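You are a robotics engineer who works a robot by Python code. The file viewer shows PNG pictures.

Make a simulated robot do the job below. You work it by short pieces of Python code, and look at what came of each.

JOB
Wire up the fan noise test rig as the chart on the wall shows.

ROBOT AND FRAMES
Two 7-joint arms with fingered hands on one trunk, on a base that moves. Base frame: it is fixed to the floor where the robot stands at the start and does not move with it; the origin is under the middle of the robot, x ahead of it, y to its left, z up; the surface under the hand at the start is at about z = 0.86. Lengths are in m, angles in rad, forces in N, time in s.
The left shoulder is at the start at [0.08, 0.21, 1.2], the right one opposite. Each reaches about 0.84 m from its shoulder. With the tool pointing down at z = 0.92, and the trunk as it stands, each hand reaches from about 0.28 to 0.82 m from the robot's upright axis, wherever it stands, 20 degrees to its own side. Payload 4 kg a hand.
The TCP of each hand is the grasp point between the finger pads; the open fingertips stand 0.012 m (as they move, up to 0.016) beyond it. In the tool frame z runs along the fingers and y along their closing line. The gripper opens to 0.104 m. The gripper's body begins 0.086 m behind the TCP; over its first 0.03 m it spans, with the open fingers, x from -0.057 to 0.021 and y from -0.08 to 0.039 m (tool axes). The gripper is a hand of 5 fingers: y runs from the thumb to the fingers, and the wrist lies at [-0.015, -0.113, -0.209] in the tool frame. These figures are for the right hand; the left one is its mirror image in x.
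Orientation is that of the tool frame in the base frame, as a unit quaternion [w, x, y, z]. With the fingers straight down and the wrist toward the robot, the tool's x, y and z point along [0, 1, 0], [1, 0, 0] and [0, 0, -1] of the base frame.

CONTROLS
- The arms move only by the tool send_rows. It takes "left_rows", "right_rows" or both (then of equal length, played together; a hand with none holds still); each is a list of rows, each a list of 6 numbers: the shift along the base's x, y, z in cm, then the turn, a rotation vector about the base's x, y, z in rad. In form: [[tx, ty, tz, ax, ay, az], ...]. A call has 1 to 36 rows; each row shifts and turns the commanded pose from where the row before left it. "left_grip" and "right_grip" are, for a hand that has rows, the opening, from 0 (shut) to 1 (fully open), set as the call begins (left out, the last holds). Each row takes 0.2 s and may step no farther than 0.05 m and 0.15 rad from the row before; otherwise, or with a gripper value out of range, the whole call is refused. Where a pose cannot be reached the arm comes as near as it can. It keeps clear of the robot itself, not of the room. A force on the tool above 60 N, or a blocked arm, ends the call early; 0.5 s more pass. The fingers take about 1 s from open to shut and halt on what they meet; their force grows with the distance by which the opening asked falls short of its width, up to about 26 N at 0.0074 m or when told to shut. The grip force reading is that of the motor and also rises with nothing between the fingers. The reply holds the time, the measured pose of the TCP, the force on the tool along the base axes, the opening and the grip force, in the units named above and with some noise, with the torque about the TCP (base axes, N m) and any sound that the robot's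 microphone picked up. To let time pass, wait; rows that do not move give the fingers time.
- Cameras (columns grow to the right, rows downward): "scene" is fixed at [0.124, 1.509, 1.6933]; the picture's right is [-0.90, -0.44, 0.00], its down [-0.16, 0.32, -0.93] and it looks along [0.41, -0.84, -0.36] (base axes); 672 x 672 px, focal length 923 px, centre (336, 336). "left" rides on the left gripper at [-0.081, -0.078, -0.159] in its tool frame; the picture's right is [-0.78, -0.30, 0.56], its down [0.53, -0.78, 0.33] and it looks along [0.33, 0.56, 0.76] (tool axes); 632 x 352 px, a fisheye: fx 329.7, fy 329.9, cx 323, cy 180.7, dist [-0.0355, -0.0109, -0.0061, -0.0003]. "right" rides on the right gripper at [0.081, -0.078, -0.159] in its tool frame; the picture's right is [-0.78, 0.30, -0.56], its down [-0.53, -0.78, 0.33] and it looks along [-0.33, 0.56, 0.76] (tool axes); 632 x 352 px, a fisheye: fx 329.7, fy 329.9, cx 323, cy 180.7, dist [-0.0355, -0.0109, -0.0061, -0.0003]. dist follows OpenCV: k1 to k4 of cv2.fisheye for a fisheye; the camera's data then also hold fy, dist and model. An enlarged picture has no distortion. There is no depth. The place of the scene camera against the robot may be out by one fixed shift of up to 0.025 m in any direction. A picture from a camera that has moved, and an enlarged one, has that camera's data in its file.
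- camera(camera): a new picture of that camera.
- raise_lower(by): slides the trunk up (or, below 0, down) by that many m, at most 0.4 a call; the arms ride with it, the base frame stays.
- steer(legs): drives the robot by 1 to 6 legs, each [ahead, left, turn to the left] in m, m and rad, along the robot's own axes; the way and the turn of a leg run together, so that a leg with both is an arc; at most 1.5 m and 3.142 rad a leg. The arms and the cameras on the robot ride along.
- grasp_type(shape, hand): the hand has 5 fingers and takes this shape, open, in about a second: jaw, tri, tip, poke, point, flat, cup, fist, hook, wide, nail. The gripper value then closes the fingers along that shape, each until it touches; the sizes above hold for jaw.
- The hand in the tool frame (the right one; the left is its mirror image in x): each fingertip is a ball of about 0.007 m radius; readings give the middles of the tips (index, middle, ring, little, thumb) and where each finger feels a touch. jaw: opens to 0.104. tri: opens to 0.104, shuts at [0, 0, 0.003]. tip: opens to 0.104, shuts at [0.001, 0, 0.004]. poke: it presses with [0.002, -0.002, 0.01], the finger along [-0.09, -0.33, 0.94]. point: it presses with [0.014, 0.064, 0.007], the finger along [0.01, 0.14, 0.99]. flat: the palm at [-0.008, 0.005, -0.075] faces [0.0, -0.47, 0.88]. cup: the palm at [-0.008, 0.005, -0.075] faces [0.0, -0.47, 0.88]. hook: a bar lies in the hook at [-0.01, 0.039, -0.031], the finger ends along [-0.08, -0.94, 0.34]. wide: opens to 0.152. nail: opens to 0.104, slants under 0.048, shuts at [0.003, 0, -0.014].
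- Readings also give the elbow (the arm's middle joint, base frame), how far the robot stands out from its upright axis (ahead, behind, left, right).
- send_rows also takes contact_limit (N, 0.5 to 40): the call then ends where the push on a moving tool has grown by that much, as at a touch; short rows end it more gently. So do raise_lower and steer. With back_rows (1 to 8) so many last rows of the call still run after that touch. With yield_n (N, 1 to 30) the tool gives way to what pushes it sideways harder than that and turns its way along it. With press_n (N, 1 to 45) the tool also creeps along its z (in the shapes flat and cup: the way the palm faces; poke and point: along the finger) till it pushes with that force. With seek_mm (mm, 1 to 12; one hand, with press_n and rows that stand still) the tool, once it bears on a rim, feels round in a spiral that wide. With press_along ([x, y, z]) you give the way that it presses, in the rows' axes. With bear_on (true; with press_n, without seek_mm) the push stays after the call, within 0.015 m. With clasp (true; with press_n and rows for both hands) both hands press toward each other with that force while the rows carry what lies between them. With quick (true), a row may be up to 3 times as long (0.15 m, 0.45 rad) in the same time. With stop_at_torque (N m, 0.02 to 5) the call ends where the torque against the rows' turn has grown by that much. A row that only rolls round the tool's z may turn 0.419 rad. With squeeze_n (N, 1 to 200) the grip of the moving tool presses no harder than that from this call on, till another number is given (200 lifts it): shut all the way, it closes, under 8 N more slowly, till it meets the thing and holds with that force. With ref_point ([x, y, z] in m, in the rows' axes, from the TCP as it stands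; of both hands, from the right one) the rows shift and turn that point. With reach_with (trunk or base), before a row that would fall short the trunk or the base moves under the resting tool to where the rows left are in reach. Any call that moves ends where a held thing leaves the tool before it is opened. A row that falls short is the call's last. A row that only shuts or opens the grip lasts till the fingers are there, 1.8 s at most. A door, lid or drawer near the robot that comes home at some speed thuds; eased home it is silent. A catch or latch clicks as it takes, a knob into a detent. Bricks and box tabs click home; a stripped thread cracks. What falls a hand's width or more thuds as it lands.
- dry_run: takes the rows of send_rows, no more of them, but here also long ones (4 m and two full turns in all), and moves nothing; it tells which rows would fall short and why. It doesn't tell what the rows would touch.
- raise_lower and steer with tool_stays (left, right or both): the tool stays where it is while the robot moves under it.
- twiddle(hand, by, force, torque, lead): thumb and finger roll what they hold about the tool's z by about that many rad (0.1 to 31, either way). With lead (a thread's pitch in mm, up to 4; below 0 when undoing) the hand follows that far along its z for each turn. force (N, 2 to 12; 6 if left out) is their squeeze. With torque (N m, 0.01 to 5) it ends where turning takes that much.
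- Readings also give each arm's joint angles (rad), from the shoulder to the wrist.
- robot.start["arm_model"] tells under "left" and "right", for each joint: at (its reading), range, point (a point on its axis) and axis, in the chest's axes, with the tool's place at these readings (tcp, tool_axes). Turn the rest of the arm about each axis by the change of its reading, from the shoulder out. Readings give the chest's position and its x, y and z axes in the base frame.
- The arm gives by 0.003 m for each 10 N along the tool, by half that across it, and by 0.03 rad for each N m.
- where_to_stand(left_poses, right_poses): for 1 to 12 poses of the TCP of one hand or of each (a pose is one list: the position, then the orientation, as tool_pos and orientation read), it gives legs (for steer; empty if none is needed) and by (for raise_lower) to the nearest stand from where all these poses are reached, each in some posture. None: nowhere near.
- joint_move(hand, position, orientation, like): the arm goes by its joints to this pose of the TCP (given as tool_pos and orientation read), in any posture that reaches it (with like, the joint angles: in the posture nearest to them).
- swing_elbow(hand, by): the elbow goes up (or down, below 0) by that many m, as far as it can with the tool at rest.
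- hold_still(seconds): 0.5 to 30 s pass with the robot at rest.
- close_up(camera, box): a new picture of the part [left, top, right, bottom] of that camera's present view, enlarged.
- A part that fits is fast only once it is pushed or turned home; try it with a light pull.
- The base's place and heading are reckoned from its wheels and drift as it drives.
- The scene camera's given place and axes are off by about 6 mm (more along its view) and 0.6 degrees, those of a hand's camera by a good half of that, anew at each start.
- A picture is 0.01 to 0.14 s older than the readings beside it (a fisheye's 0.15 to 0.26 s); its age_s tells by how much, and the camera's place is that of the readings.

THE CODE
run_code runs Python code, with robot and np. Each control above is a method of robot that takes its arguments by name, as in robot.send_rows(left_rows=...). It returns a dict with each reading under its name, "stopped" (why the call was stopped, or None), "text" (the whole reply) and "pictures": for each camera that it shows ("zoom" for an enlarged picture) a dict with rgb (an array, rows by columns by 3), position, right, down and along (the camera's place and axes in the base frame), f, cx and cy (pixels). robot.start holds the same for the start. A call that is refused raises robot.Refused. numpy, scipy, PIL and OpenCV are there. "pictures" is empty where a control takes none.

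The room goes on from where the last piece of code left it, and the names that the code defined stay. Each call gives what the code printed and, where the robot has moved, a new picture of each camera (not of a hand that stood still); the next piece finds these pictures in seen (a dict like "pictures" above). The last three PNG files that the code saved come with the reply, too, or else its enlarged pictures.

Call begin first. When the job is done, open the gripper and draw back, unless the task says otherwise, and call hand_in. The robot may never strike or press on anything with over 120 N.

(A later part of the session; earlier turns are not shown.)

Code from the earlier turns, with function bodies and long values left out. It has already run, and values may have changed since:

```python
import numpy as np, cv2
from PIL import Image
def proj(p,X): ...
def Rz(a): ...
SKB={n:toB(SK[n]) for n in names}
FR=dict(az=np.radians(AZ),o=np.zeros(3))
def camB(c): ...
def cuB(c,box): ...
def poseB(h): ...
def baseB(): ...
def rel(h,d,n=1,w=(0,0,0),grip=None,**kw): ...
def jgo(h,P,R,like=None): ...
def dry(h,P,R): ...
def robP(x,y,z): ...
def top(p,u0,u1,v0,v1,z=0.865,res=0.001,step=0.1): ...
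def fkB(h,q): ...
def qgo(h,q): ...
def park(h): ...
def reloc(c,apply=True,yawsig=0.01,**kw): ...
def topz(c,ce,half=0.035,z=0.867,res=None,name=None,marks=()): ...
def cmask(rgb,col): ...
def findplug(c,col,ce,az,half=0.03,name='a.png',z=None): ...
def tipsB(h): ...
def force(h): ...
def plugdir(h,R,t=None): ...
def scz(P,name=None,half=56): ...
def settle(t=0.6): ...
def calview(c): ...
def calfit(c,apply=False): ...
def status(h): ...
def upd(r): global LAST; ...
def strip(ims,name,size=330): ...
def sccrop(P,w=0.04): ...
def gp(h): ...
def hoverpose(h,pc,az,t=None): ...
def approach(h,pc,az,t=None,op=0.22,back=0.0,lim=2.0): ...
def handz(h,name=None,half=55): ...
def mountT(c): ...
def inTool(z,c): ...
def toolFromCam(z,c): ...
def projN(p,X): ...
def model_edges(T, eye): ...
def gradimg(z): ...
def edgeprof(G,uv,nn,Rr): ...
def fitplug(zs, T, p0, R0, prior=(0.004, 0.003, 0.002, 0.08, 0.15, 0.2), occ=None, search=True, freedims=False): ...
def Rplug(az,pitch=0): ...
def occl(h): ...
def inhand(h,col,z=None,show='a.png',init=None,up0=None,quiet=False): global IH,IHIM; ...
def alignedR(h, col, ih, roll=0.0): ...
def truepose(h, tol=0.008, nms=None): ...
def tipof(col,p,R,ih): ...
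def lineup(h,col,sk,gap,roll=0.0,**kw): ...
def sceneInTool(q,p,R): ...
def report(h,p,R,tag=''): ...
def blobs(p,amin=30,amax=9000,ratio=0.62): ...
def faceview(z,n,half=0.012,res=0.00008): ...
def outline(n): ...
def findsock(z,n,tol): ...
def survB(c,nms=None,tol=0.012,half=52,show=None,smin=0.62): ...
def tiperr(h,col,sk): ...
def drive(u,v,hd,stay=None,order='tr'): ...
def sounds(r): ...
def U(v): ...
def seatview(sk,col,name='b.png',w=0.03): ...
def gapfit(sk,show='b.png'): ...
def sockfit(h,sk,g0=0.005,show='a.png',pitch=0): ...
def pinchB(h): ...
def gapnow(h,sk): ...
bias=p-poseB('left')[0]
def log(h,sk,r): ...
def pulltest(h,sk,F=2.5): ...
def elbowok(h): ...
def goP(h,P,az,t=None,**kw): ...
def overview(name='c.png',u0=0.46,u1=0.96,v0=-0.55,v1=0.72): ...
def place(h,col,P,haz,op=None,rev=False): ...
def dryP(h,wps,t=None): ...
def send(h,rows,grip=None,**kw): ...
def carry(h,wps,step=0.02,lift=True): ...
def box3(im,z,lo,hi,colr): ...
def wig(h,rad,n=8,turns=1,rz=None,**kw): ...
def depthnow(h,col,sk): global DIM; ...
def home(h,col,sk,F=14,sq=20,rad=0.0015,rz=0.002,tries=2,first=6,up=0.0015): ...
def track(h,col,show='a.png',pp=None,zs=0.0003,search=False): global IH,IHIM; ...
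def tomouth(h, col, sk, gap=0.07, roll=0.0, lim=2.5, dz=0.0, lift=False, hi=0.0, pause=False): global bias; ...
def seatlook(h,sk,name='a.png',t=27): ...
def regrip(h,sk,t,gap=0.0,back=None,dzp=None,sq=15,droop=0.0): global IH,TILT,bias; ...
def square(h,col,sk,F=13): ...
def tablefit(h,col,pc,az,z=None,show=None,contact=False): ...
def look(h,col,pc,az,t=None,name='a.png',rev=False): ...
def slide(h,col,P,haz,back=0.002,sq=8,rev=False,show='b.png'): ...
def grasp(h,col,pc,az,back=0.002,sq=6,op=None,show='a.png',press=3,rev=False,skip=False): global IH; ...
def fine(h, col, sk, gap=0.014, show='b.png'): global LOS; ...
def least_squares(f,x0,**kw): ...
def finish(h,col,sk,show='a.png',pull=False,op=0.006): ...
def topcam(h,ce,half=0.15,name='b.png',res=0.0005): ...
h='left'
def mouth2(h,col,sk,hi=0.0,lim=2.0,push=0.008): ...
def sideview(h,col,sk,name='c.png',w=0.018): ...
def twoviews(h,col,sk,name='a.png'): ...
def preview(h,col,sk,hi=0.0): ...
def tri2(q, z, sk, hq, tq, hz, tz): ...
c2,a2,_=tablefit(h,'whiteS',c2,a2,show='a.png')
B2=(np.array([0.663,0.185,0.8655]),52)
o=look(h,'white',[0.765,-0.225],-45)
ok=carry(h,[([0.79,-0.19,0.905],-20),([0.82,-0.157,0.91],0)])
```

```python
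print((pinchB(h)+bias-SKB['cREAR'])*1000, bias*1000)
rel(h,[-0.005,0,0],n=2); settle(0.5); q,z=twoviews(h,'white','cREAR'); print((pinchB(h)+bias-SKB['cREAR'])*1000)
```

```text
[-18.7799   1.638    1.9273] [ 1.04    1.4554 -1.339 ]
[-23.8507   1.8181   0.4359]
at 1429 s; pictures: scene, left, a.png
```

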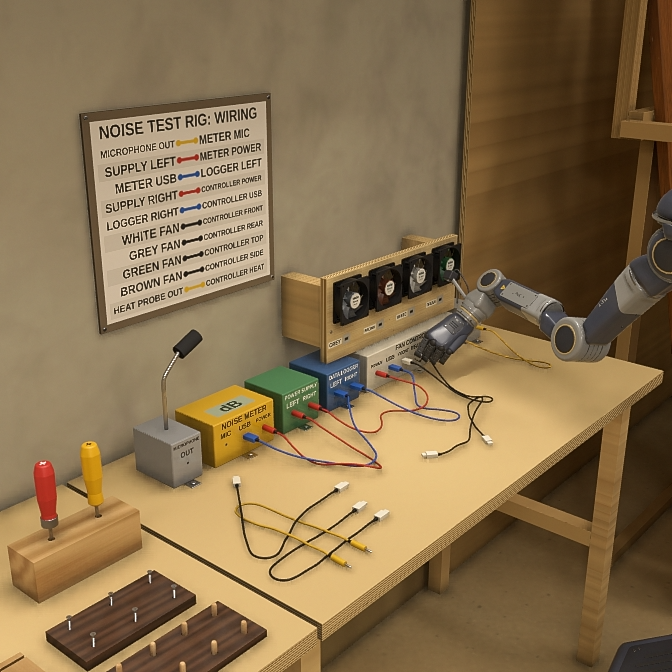

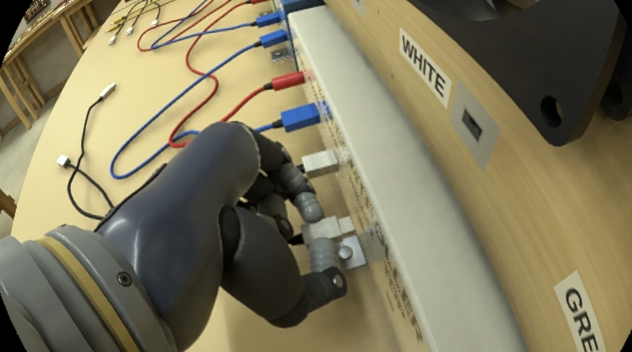

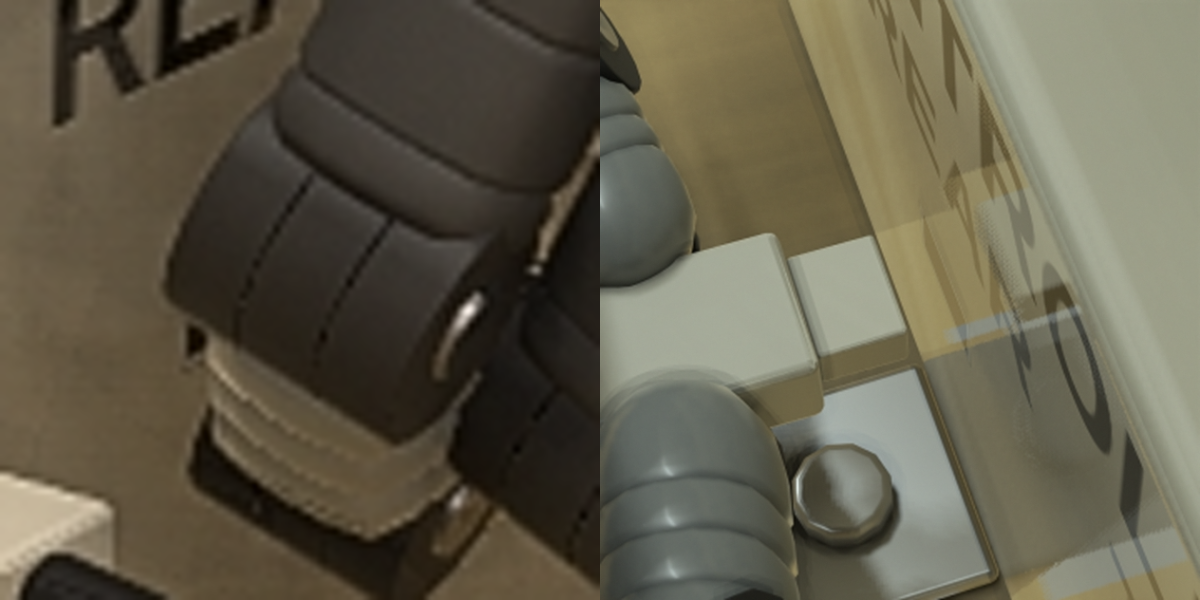

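```python
rel(h,[0.0,-0.0016,0.0024],n=2); settle(0.5); print((pinchB(h)+bias-SKB['cREAR'])*1000)
q,z=twoviews(h,'white','cREAR','b.png')
r=rel(h,[0.008,0,0],n=8,contact_limit=2.0); settle(0.5); print(depthnow(h,'white','cREAR'),force(h),(pinchB(h)+bias-SKB['cREAR'])*1000)
q,z=twoviews(h,'white','cREAR')
```

```text
[-23.9653   0.2411   4.2359]
(np.float64(6.839479463692788), 0.753731343283582) [-2.3787  0.4265 -0.1   ] [-18.3392   0.4347   2.5359]
at 1433 s; pictures: scene, left, b.png, a.png
```

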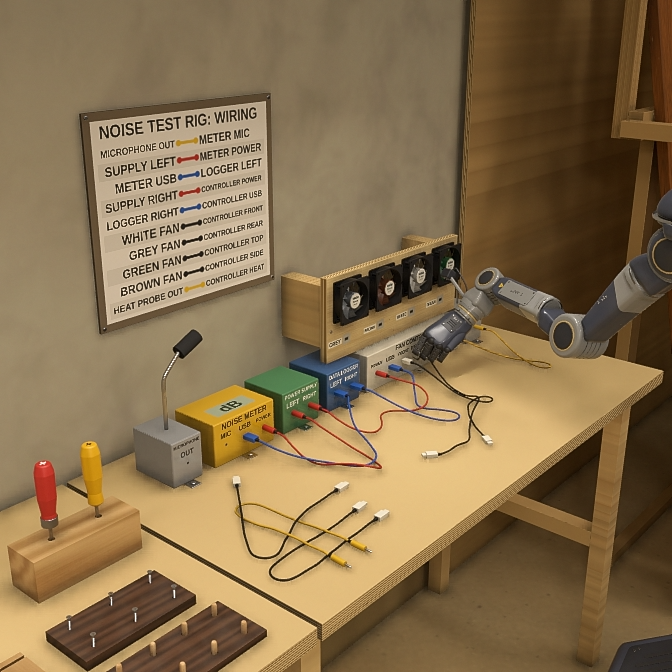

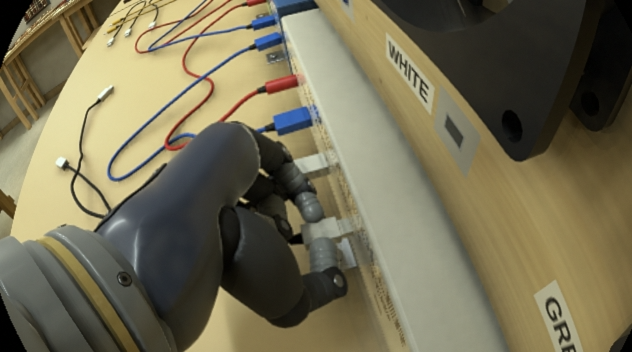

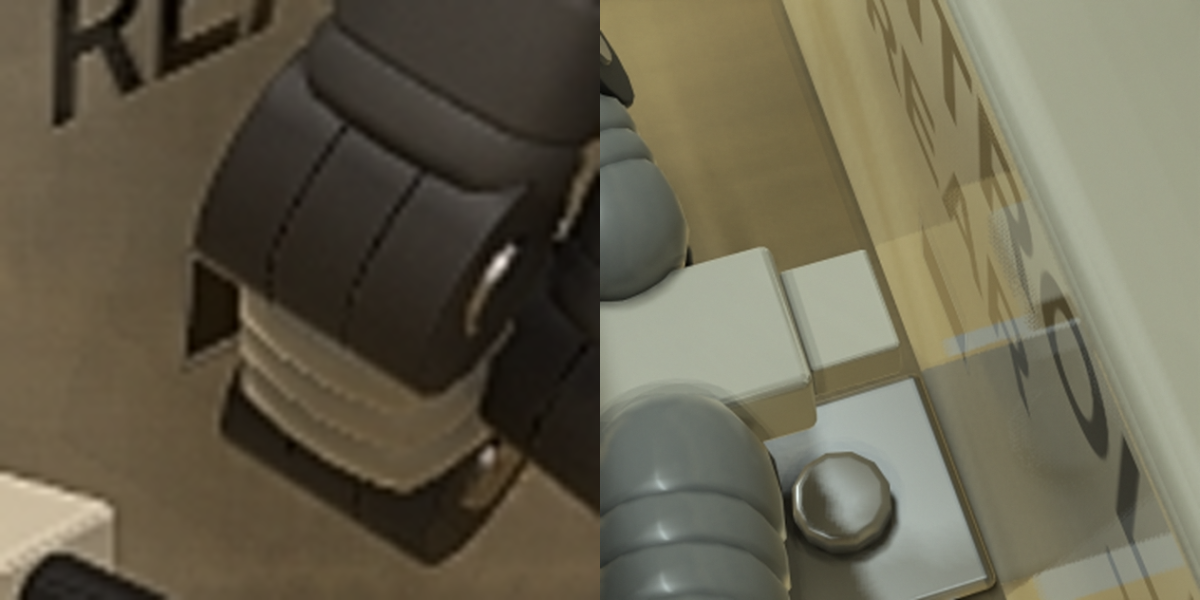

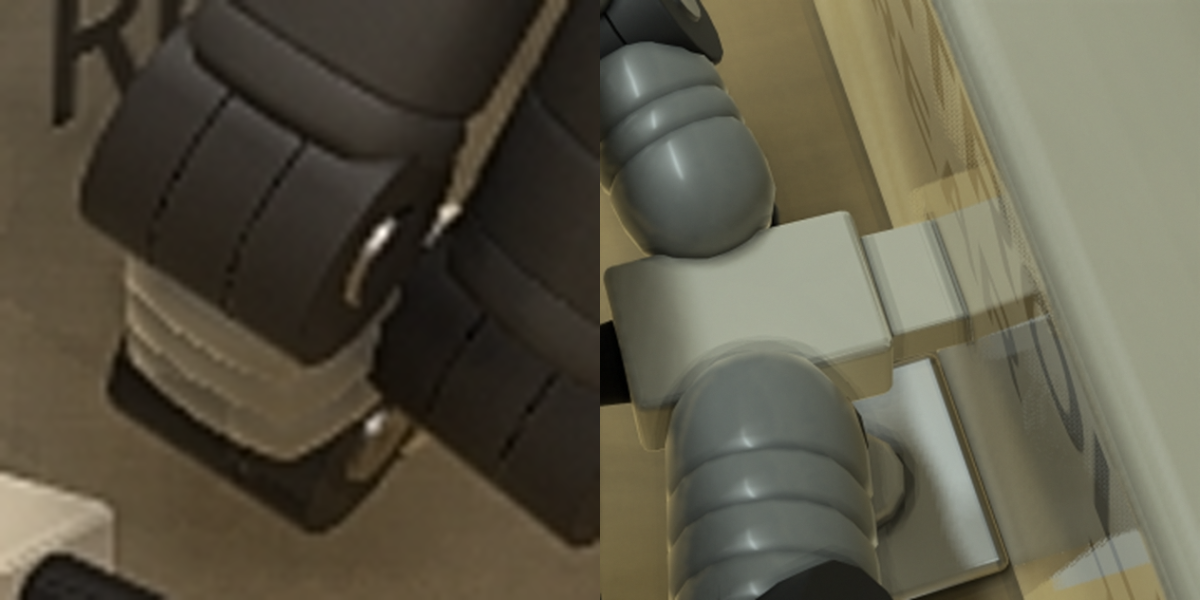

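```python
rel(h,[-0.0005,0,0],n=1); rel(h,[0,0,0],n=5,grip=0.0,squeeze_n=20); status(h)
ok=home(h,'white','cREAR',up=0,rad=.001,rz=.0012); print(ok)
if ok: g=finish(h,'white','cREAR')
else: Image.fromarray(DIM).save('a.png')
```

```text
left open 0.0082 grip 9.0 tips [-0.0022, 0.0101, -0.0135] [-0.0028, -0.0142, -0.0154] touch [[-0.0005, 0.0052, -0.0109], None, None, None, [0.0002, -0.0093, -0.0118]] F [-0.6  0.5  0.4]
pinch [-14.3   1.    3.7] gap 4.9 (0.77) F [-4.6 -0.1  0.9] op 0.0076 g 20.1 [] 
pinch [-6.9  1.5  3.9] gap -0.8 (0.84) F [-12.    0.1   1.3] op 0.0087 g 19.7 ['heard: snap'] 
True
square [-6.8  1.4  3.8] [-12.4   1.1  -0.9] gap -0.3
cREAR gap mm 0.0 score 2.3
at 1449 s; pictures: scene, left, a.png
```

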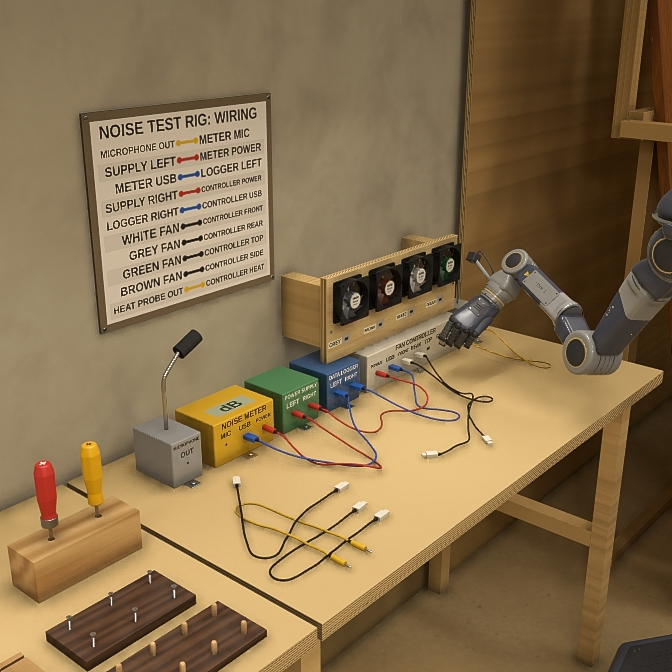

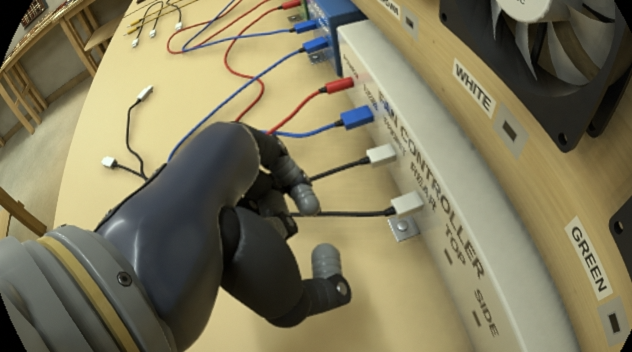

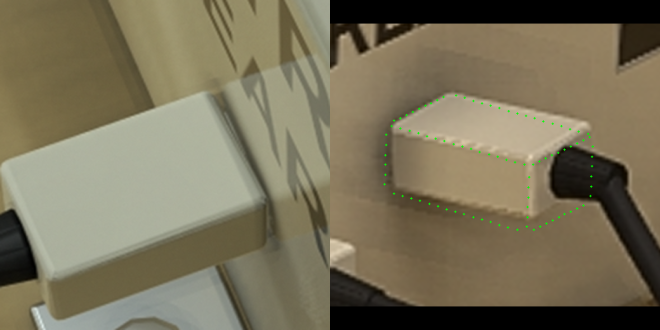

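```python
CAB={'cREAR':'B','cFRONT':'D'}
goP(h,[0.76,0.0,0.98],0,t=27); settle(); overview('c.png')
S=SKB['GREY']
dryP(h,[([0.88,S[1],S[2]+0.004],0),([0.955,S[1],S[2]+0.004],0)],t=27); dryP(h,[([0.88,S[1],S[2]+0.004],0),([0.968,S[1],S[2]+0.004],0)],t=38)
o=look(h,'white',B2[0],B2[1]); print(o)
```

```text
3 every row is in reach
3 every row is in reach
white centre [0.6653 0.1853] az 49.25 len 0.0304 wid 0.014
look fit [0.6634 0.1809 0.8652] 48.2 inl 0.73
(array([0.6634, 0.1809, 0.8652]), np.float64(48.23928912404632))
at 1454 s; pictures: scene, left, c.png, a.png
```

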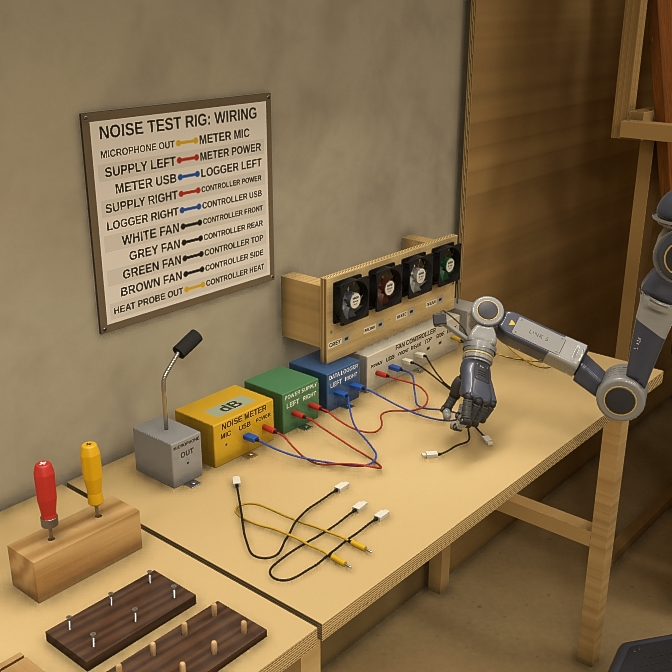

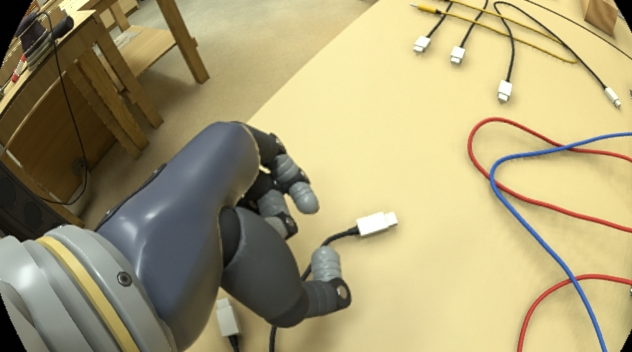

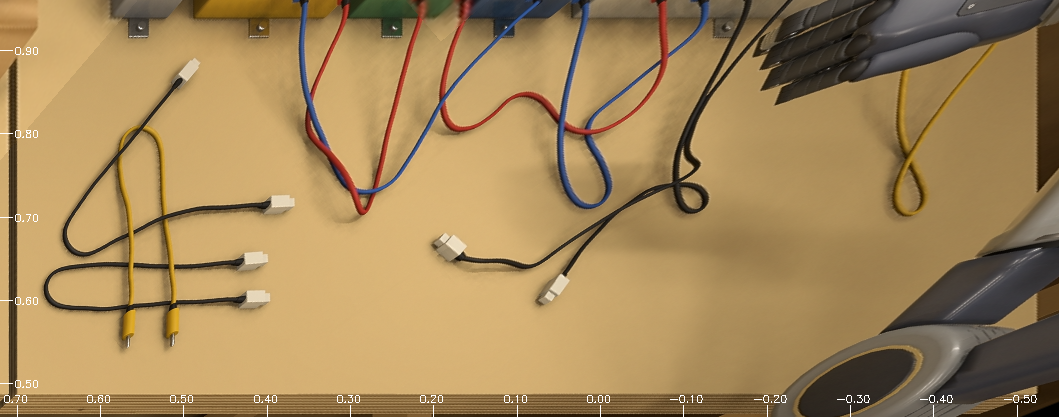

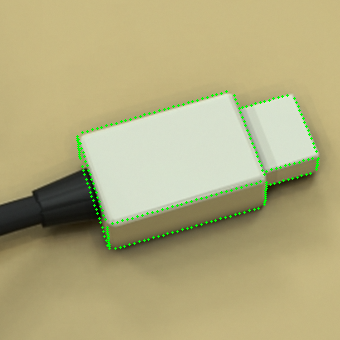

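```python
pc,az=grasp(h,'white',*o,back=0.005,sq=10,show='b.png')
ok=carry(h,[([0.72,0.13,0.94],20),([0.82,0.07,0.997],0)])
if ok:
    e=tomouth(h,'white','GREY',gap=0.06,pause=True)
    Image.fromarray(IHIM).save('a.png'); Image.fromarray(sccrop(SKB['GREY']+[-0.04,0,0.06],0.13)['rgb']).save('c.png')
```

```text
tips mid [0.6584 0.1776 0.8689] want [0.6601 0.1772 0.8683]
tablefit [0.6619 0.1801 0.8654] 48.4 inl 0.87 rel. pinch mm [ 3.2 -0.9 -4.2]
left open 0.0101 grip 9.1 tips [-0.0045, 0.0111, -0.0152] [-0.003, -0.0144, -0.0151] touch [[-0.0012, 0.0067, -0.0101], None, None, None, [-0.0023, -0.0081, -0.0129]] F [ 0.5 -1.4  2.8]
tablefit [0.6616 0.1799 0.8655] 46.9 inl 0.79 rel. pinch mm [ 5.4  0.9 -3.3]
 front (fwd,left,up) mm [16.4  0.5 -3.4] yaw -1.4 pitch -0.4 roll -0.5
carried, opening 0.0096
track inl 0.88 front (fwd,left,up) mm [15.9  0.1 -3.6] yaw -2.3 pitch -0.0 roll 1.2
track inl 0.86 front (fwd,left,up) mm [15.9  0.1 -3.7] yaw -2.4 pitch -0.0 roll 1.1
truepose: no socket seen
tip-socket mm [-59.5  -1.6   1. ] axis [ 1.    -0.004  0.   ] open 0.0096
at 1473 s; pictures: scene, left, b.png, a.png, c.png
```

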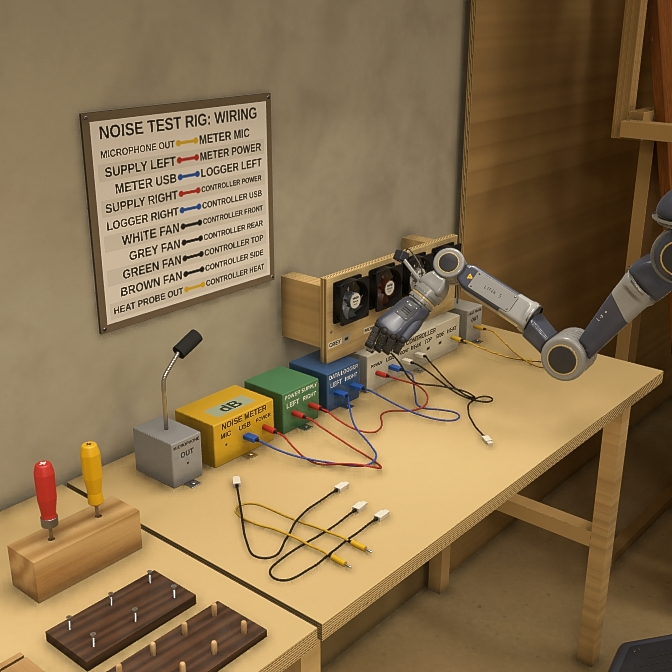

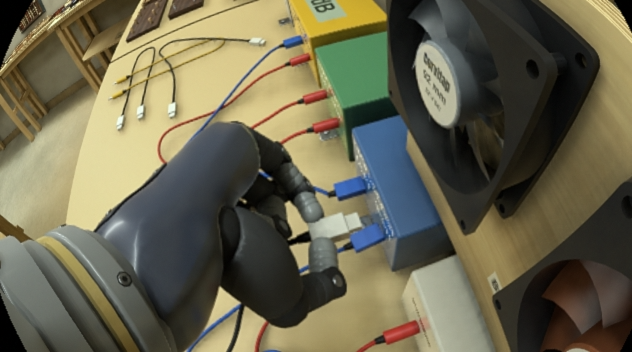

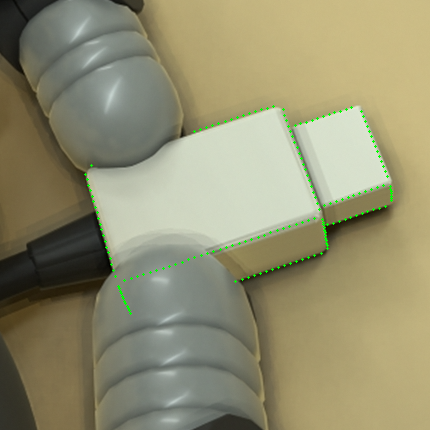

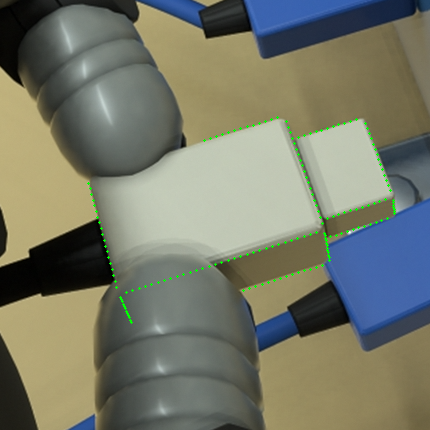

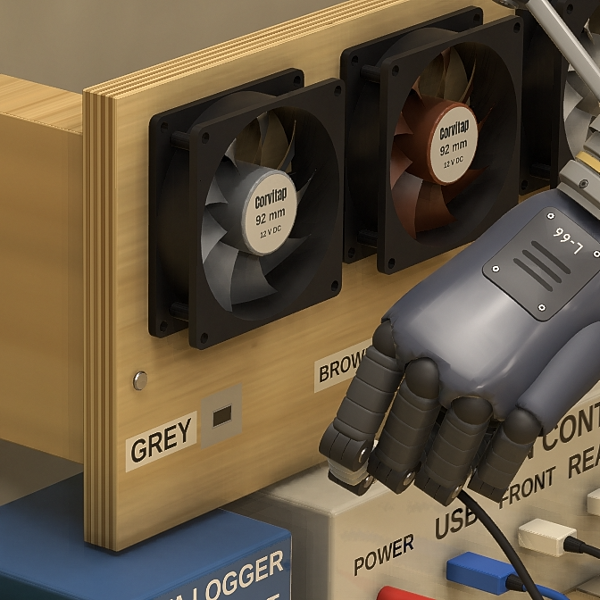

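```python
def meanpose(h,n=3):
    ps=[]
    for k in range(n): settle(0.5); ps.append(poseB(h)[0])
    return np.mean(ps,0)
def getbias(h,n=2):
    global bias
    bs=[]
    for k in range(n):
        settle(0.5); p,R=truepose(h); bs.append(p-poseB(h)[0])
    bias=np.mean(bs,0); print('bias',(bias*1000).round(1)); return bias
rel(h,[-0.04,0,0],n=3); getbias(h,3)
f=survB(h,tol=0.008,show='a.png'); print({k:(v[1].round(1),round(v[2],2)) for k,v in f.items()})
print(tiperr(h,'white','GREY')+bias*1000)
```

```text
truepose ['GREY', 'BROWN'] shift mm [-0.6  2.7 -2.2] vs tcp reading [-0.4  0.6 -0. ] maxres 0.25
truepose ['GREY', 'BROWN'] shift mm [-0.6  2.7 -2.2] vs tcp reading [-0.4  0.6  0. ] maxres 0.25
truepose ['GREY', 'BROWN'] shift mm [-0.6  2.7 -2.2] vs tcp reading [-0.4  0.5  0. ] maxres 0.25
bias [-0.4  0.6  0. ]
{'GREY': (array([293.7, 324.3]), 0.99), 'BROWN': (array([293.9, 147. ]), 0.94)}
[-98.6028  -1.3314  -0.1786]
at 1476 s; pictures: scene, left, a.png
```

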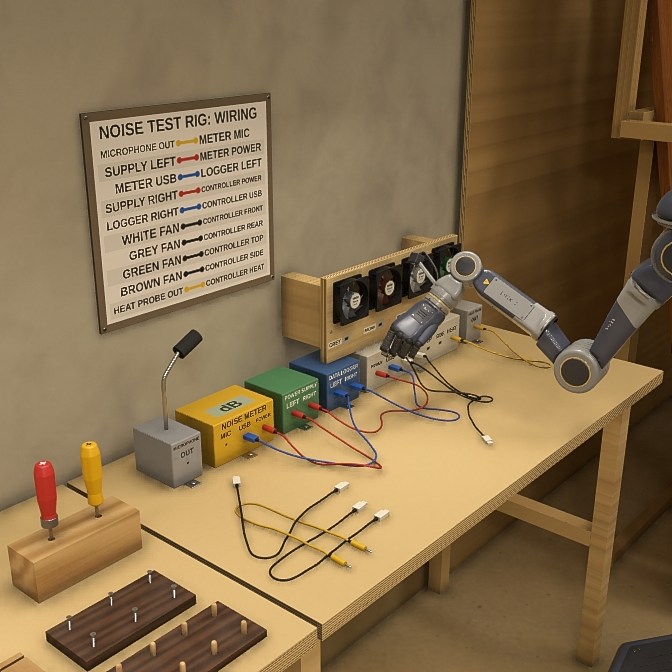

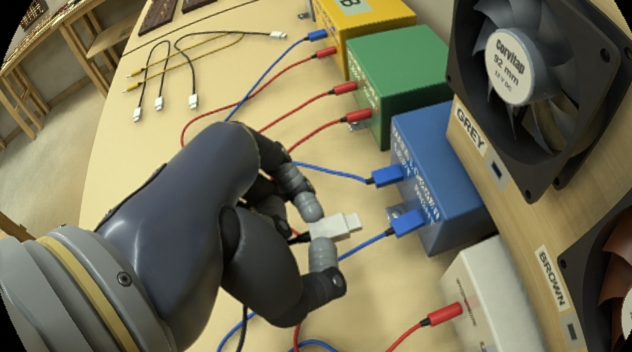

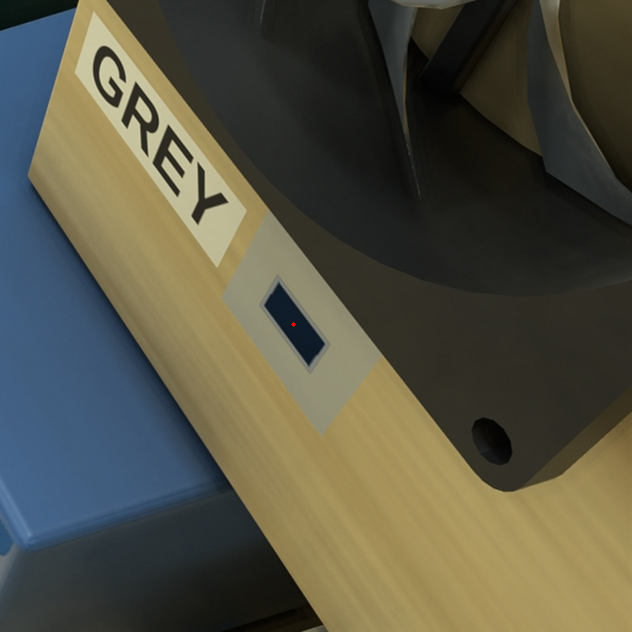

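```python
def servo(h,col,sk,x,tol=0.0004,it=4,lim=None,off=(0,0)):
    for k in range(it):
        e=tiperr(h,col,sk)/1000+bias-[x,off[0],off[1]]
        if np.abs(e[1:]).max()<tol and abs(e[0])<0.001: break
        g=1.0 if k==0 else 0.7
        r=rel(h,-e*g,n=max(1,int(np.ceil(np.linalg.norm(e)/0.008))),**({'contact_limit':lim} if lim else {}))
        if r['stopped']: print('servo touched',force(h)); break
    e=tiperr(h,col,sk)+bias*1000; print('servo',k,e.round(1)); return e
servo(h,'white','GREY',-0.02,tol=0.001,lim=3); settle(0.5)
Image.fromarray(sccrop(SKB['GREY']+[-0.03,-0.02,0.09],0.14)['rgb']).save('c.png'); print(camB(h)['position'])
```

```text
servo 3 [-20.1   0.3  -0.3]
[ 0.9373 -0.0194  1.1714]
at 1482 s; pictures: scene, left, c.png
```

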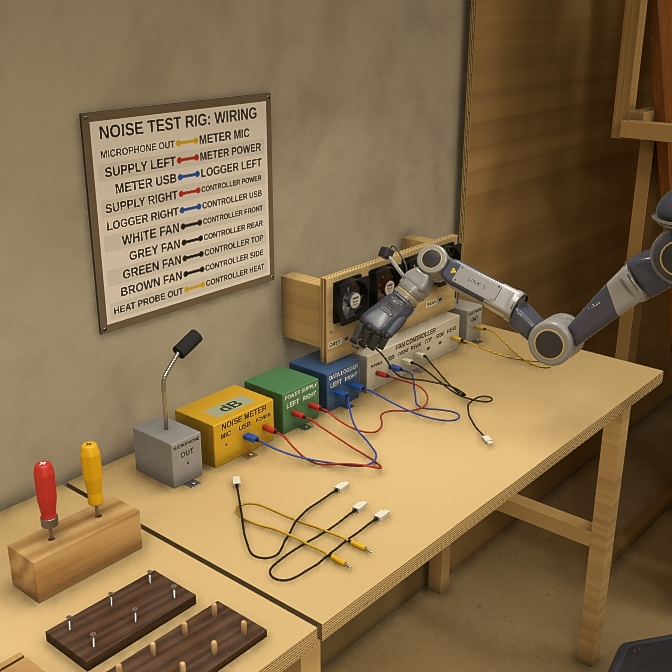

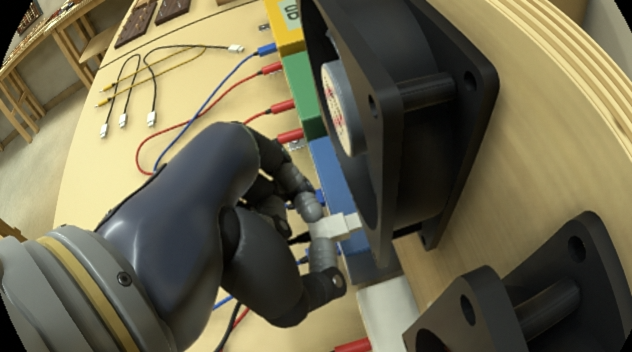

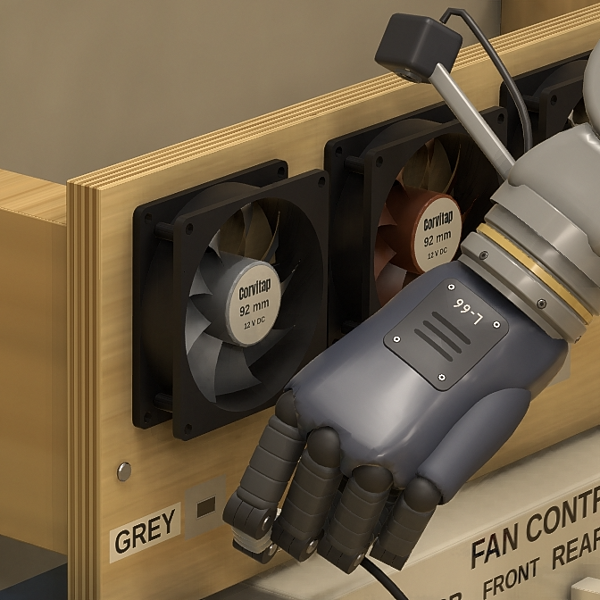

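```python
track(h,'white',search=True,show='a.png')
servo(h,'white','GREY',-0.003,lim=3)
def creep(h,col,sk,xmax=0.004,flim=2.0,off=(0,0)):
    f0=Rz(FR['az']).T@np.array(settle(0.5)[h+'_mean force'])
    for k in range(12):
        e=tiperr(h,col,sk)/1000+bias
        if e[0]>xmax: break
        r=rel(h,[0.0012,np.clip(-(e[1]-off[0])*0.6,-0.0007,0.0007),np.clip(-(e[2]-off[1])*0.6,-0.0007,0.0007)],n=1); r=settle(0.5)
        f=Rz(FR['az']).T@np.array(r[h+'_mean force'])-f0; e=tiperr(h,col,sk)+bias*1000; print('tip',e.round(1),'F',f.round(1))
        if f[0]<-flim: break
    return e,f
rel(h,[0,0,0],n=3,grip=0.0,squeeze_n=12)
e,f=creep(h,'white','GREY',xmax=0.003,flim=1.5)
Image.fromarray(sccrop(SKB['GREY']+[-0.01,0,0.02],0.05)['rgb']).save('c.png')
```

```text
track inl 0.96 front (fwd,left,up) mm [16.   0.1 -3.7] yaw -2.5 pitch 0.5 roll 0.8
servo 3 [-4.1 -0.5  0.9]
tip [-2.6 -0.8  0. ] F [ 0.9  0.1 -0.4]
tip [-2.1 -0.4 -0.8] F [ 0.5 -0.  -0.1]
tip [-0.1  0.3  1.4] F [ 0.   0.1 -0.6]
tip [1.3 0.4 0.5] F [-1.5  0.2 -0.2]
at 1491 s; pictures: scene, left, a.png, c.png
```

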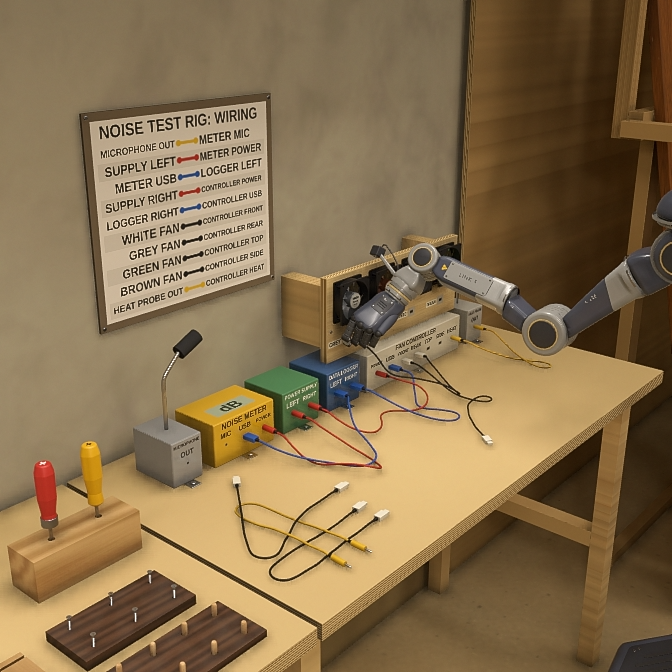

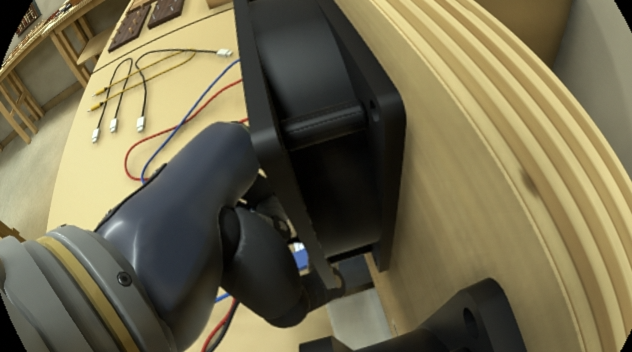

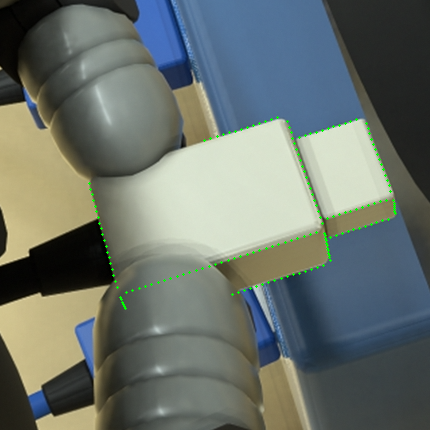

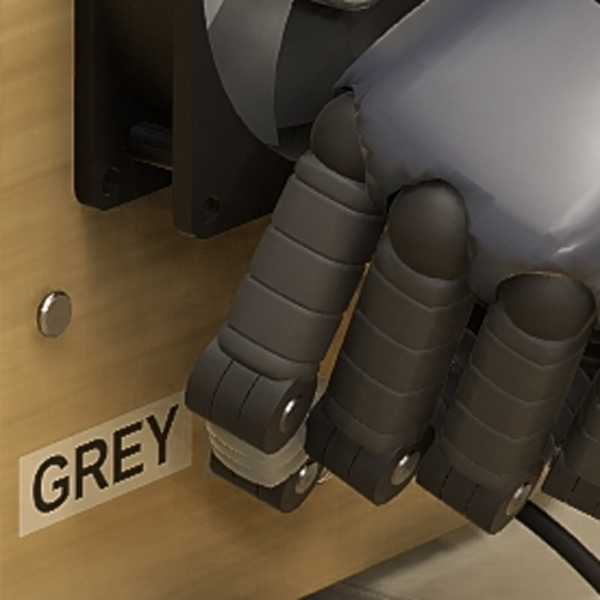

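```python
def pin(sk): return ((pinchB(h)+bias-SKB[sk])*1000).round(1)
print(pin('GREY'))
rel(h,[0,0,0],n=6,grip=0.0,squeeze_n=22); status(h); print(pin('GREY'))
kw=dict(press_along=U([1,0,0]),grip=0.0,squeeze_n=22)
r=wig(h,0.001,n=6,press_n=6,**kw); print(pin('GREY'),force(h).round(1),r['left_opening'],r['left_grip_force'],sounds(r),r['stopped'])
status(h)
```

```text
[-22.7  -0.1   4.1]
left open 0.0095 grip 9.7 tips [-0.0038, 0.0102, -0.0142] [-0.0016, -0.014, -0.0159] touch [[0.0002, 0.0058, -0.0096], None, None, None, [0.0, -0.0075, -0.0119]] F [-1.8 -0.6  0.6]
[-22.3  -0.6   4.2]
[-21.7   1.6   2.6] [-6.6  0.4 -0.3] 0.0088 22.0 [] None
left open 0.0088 grip 22.0 tips [-0.0025, 0.0111, -0.0131] [-0.0011, -0.0136, -0.0152] touch [[-0.0002, 0.0058, -0.0094], None, None, None, [0.0006, -0.0076, -0.0106]] F [-6.6  0.4 -0.3]
at 1494 s; pictures: scene
```

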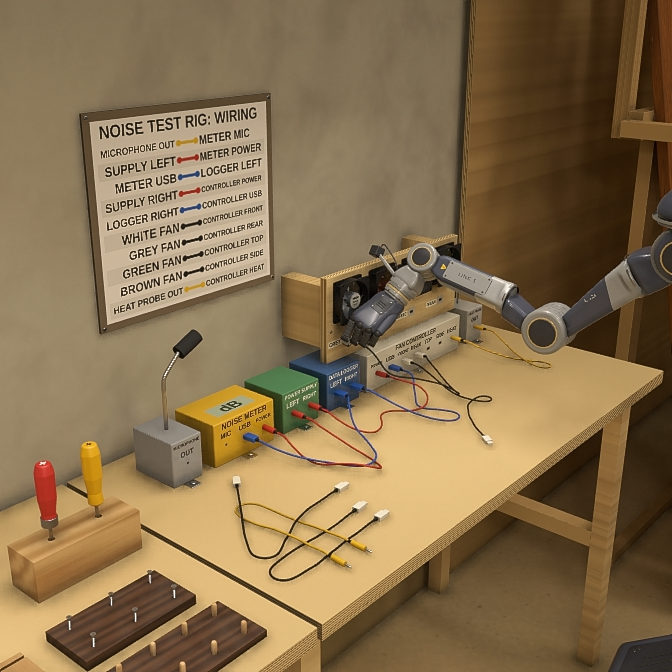

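```python
rel(h,[-0.006,0,0],n=2); rel(h,[0,0,0],n=2,grip=0.0,squeeze_n=12); rel(h,[-0.02,0,0],n=3); settle(0.5)
track(h,'white',search=True,show='a.png',zs=0.001)
q=sccrop(SKB['GREY']+[-0.02,0,0.0],0.035); Image.fromarray(q['rgb']).save('c.png'); print(proj(q,SKB['GREY']),pin('GREY'),tiperr(h,'white','GREY')+bias*1000)
im=q['rgb'].copy()
for P in tipsB(h): 
    u=proj(q,P+bias); cv2.circle(im,(int(u[0]),int(u[1])),3,(0,255,0),-1)
for u in projN(q,SKB['GREY']+outline('GREY')[0]): cv2.circle(im,(int(u[0]),int(u[1])),1,(255,0,0),-1)
Image.fromarray(im).save('c.png')
```

```text
track inl 0.95 front (fwd,left,up) mm [16.1  0.6 -3.4] yaw -0.3 pitch 1.5 roll 0.3
[169.8638 260.5785] [-43.2  -0.4   4.6] [-19.1142   1.028    1.2435]
at 1497 s; pictures: scene, left, a.png, c.png
```

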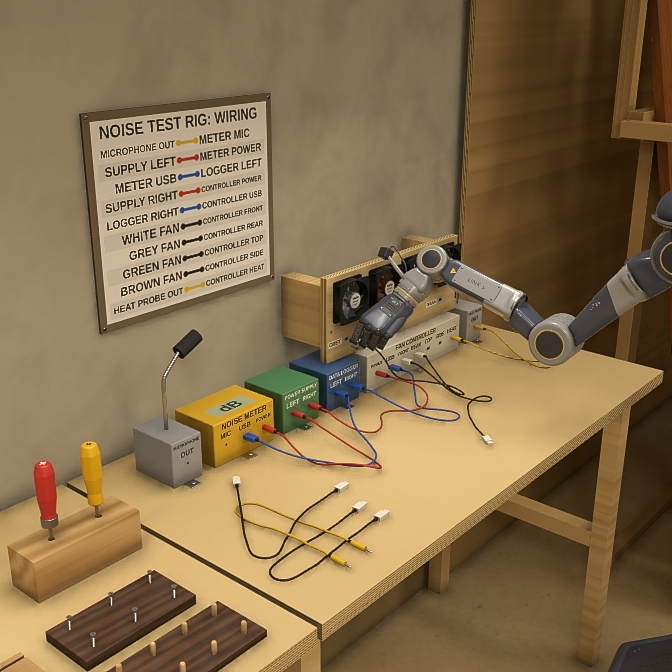

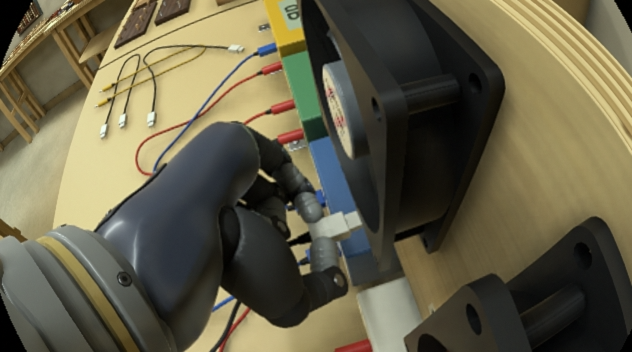

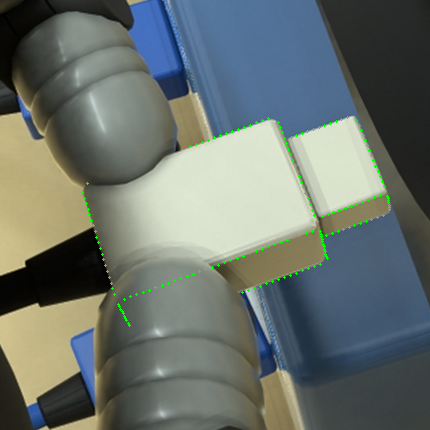

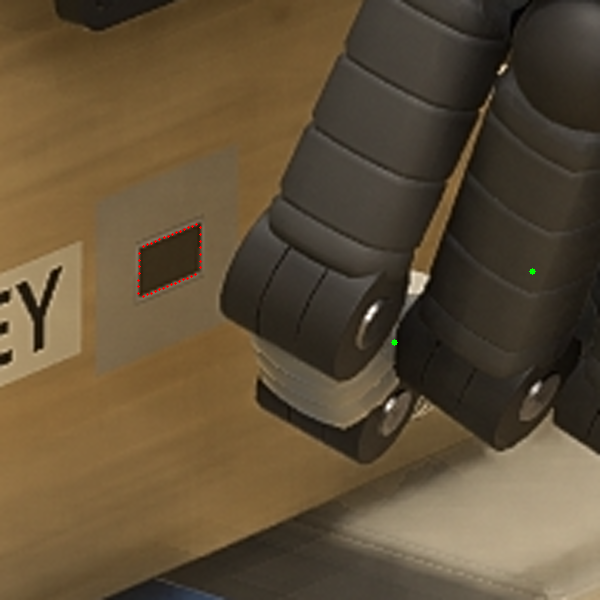

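```python
def wrench(h,n=2):
    fs=[];ms=[]
    for k in range(n):
        r=settle(0.5); fs.append(r[h+'_mean force']); ms.append(r[h+'_moment'])
    M=Rz(FR['az']).T; return M@np.mean(fs,0),M@np.mean(ms,0)
servo(h,'white','GREY',-0.003,tol=0.0005)
f0,m0=wrench(h,4)
for k in range(5):
    e=tiperr(h,'white','GREY')/1000+bias
    rel(h,[0.0015,np.clip(-e[1]*0.5,-0.0006,0.0006),np.clip(-e[2]*0.5,-0.0006,0.0006)],n=1,grip=0.0,squeeze_n=20); f,m=wrench(h,1); print((tiperr(h,'white','GREY')+bias*1000).round(1),(f-f0).round(1),(m-m0).round(3))
    if f[0]-f0[0]<-4: break
f,m=wrench(h,6); f-=f0; m-=m0; print(f.round(2),m.round(3)); tcp=poseB(h)[0]+bias
print('contact rel. socket: v,z mm',((tcp[1]-m[2]/f[0]-SKB['GREY'][1])*1000).round(1),((tcp[2]+m[1]/f[0]-SKB['GREY'][2])*1000).round(1))
```

```text
servo 2 [-3.6 -0.1 -0.3]
[-2.2  0.2 -0.3] [0.2 0.2 0.3] [-0.009  0.003  0.015]
[ 0.3 -1.2 -1.2] [-0.   0.2 -0.2] [-0.052  0.013  0.025]
[ 1.3 -0.1  1. ] [-1.8 -0.1 -0.3] [-0.013 -0.019  0.005]
[ 1.1 -0.   1. ] [-2.8 -0.1  0.4] [ 0.004 -0.045 -0.055]
[ 2.3 -0.3  0.3] [-6.9 -0.1  0.3] [-0.02  -0.072 -0.025]
[-6.56  0.03  0.42] [-0.004 -0.097 -0.038]
contact rel. socket: v,z mm -7.8 3.9
at 1509 s; pictures: scene, left
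```

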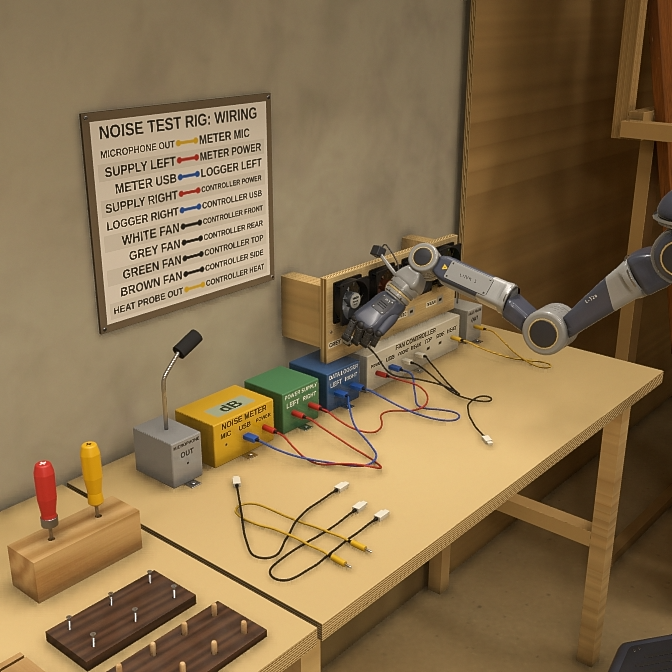

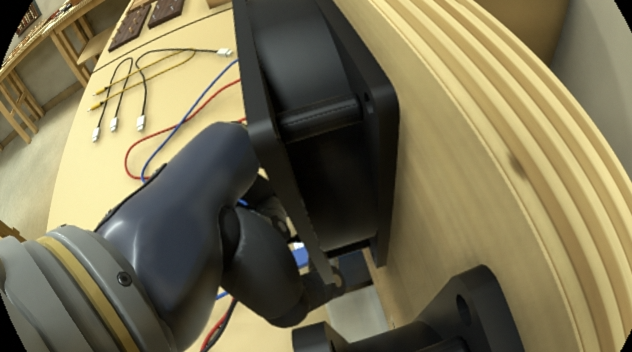

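```python
def probe(h,col,sk,dv,dz,F=3.5,back=-0.0015):
    e=tiperr(h,col,sk)/1000+bias
    if e[0]>back+0.0005: rel(h,[back-e[0]-0.0015,0,0],n=2)
    servo(h,col,sk,back,tol=0.0005,off=(dv,dz),it=3)
    for k in range(8):
        e=tiperr(h,col,sk)/1000+bias
        rel(h,[0.0012,np.clip(-(e[1]-dv)*0.4,-0.0005,0.0005),np.clip(-(e[2]-dz)*0.4,-0.0005,0.0005)],n=1); f,m=wrench(h,1)
        if f[0]-f0[0]<-F or e[0]>0.005: break
    es=[]
    for k in range(3): f,m=wrench(h,1); es.append(tiperr(h,col,sk)+bias*1000)
    e=np.mean(es,0); print('probe',dv*1000,dz*1000,'-> tip',e.round(1),'F',(f-f0).round(1),'depth at 0 N ~ %.1f'%(e[0]+(f[0]-f0[0])*0.15)); return e,f-f0
probe(h,'white','GREY',0,0.0045)
probe(h,'white','GREY',0,-0.0017)
probe(h,'white','GREY',0,0.0)
probe(h,'white','GREY',0,0.0017)
```

```text
servo 1 [-2.1  0.3  4.9]
probe 0 4.5 -> tip [1.9 1.1 4.8] F [-5.2  0.1 -0.3] depth at 0 N ~ 1.1
servo 2 [-1.6  0.8 -2.3]
probe 0 -1.7 -> tip [ 3.   0.5 -1.7] F [-5.5  1.1  0.8] depth at 0 N ~ 2.2
servo 2 [-2.2  0.8  0.3]
probe 0 0.0 -> tip [ 3.9  0.  -0. ] F [-4.7  0.1  0.2] depth at 0 N ~ 3.2
servo 2 [-1.8 -0.8  1.4]
probe 0 1.7 -> tip [3.3 0.6 1.5] F [-5.3 -0.2  0.1] depth at 0 N ~ 2.5
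at 1548 s; pictures: scene
```

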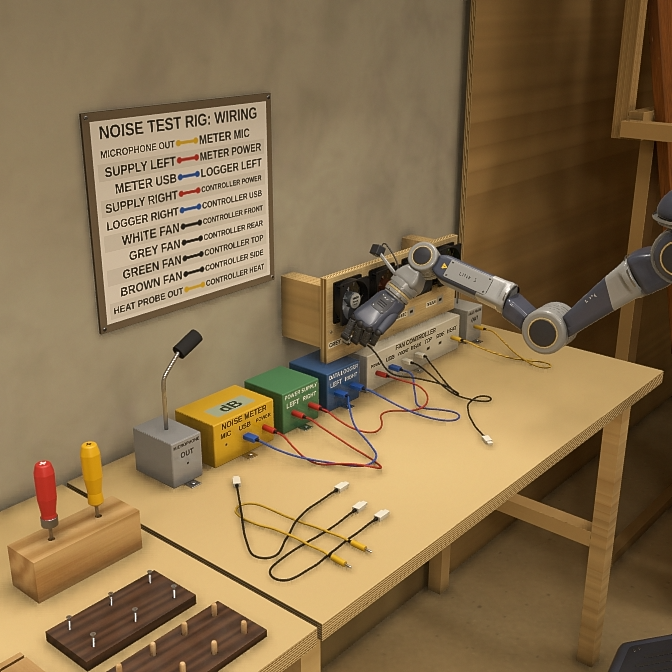

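```python
rel(h,[-0.006,0,0],n=2); rel(h,[-0.018,0,0],n=3); settle(0.5)
track(h,'white',search=True,show='a.png',zs=0.001); status(h)
```

```text
track inl 0.95 front (fwd,left,up) mm [14.2  0.7 -3.8] yaw 1.5 pitch 0.7 roll -2.1
left open 0.0071 grip 8.9 tips [-0.0026, 0.0098, -0.0135] [-0.004, -0.014, -0.0151] touch [[-0.0029, 0.0064, -0.0125], None, None, None, [-0.0031, -0.0086, -0.014]] F [-0.5 -0.3  0.3]
at 1551 s; pictures: scene, left, a.png
```

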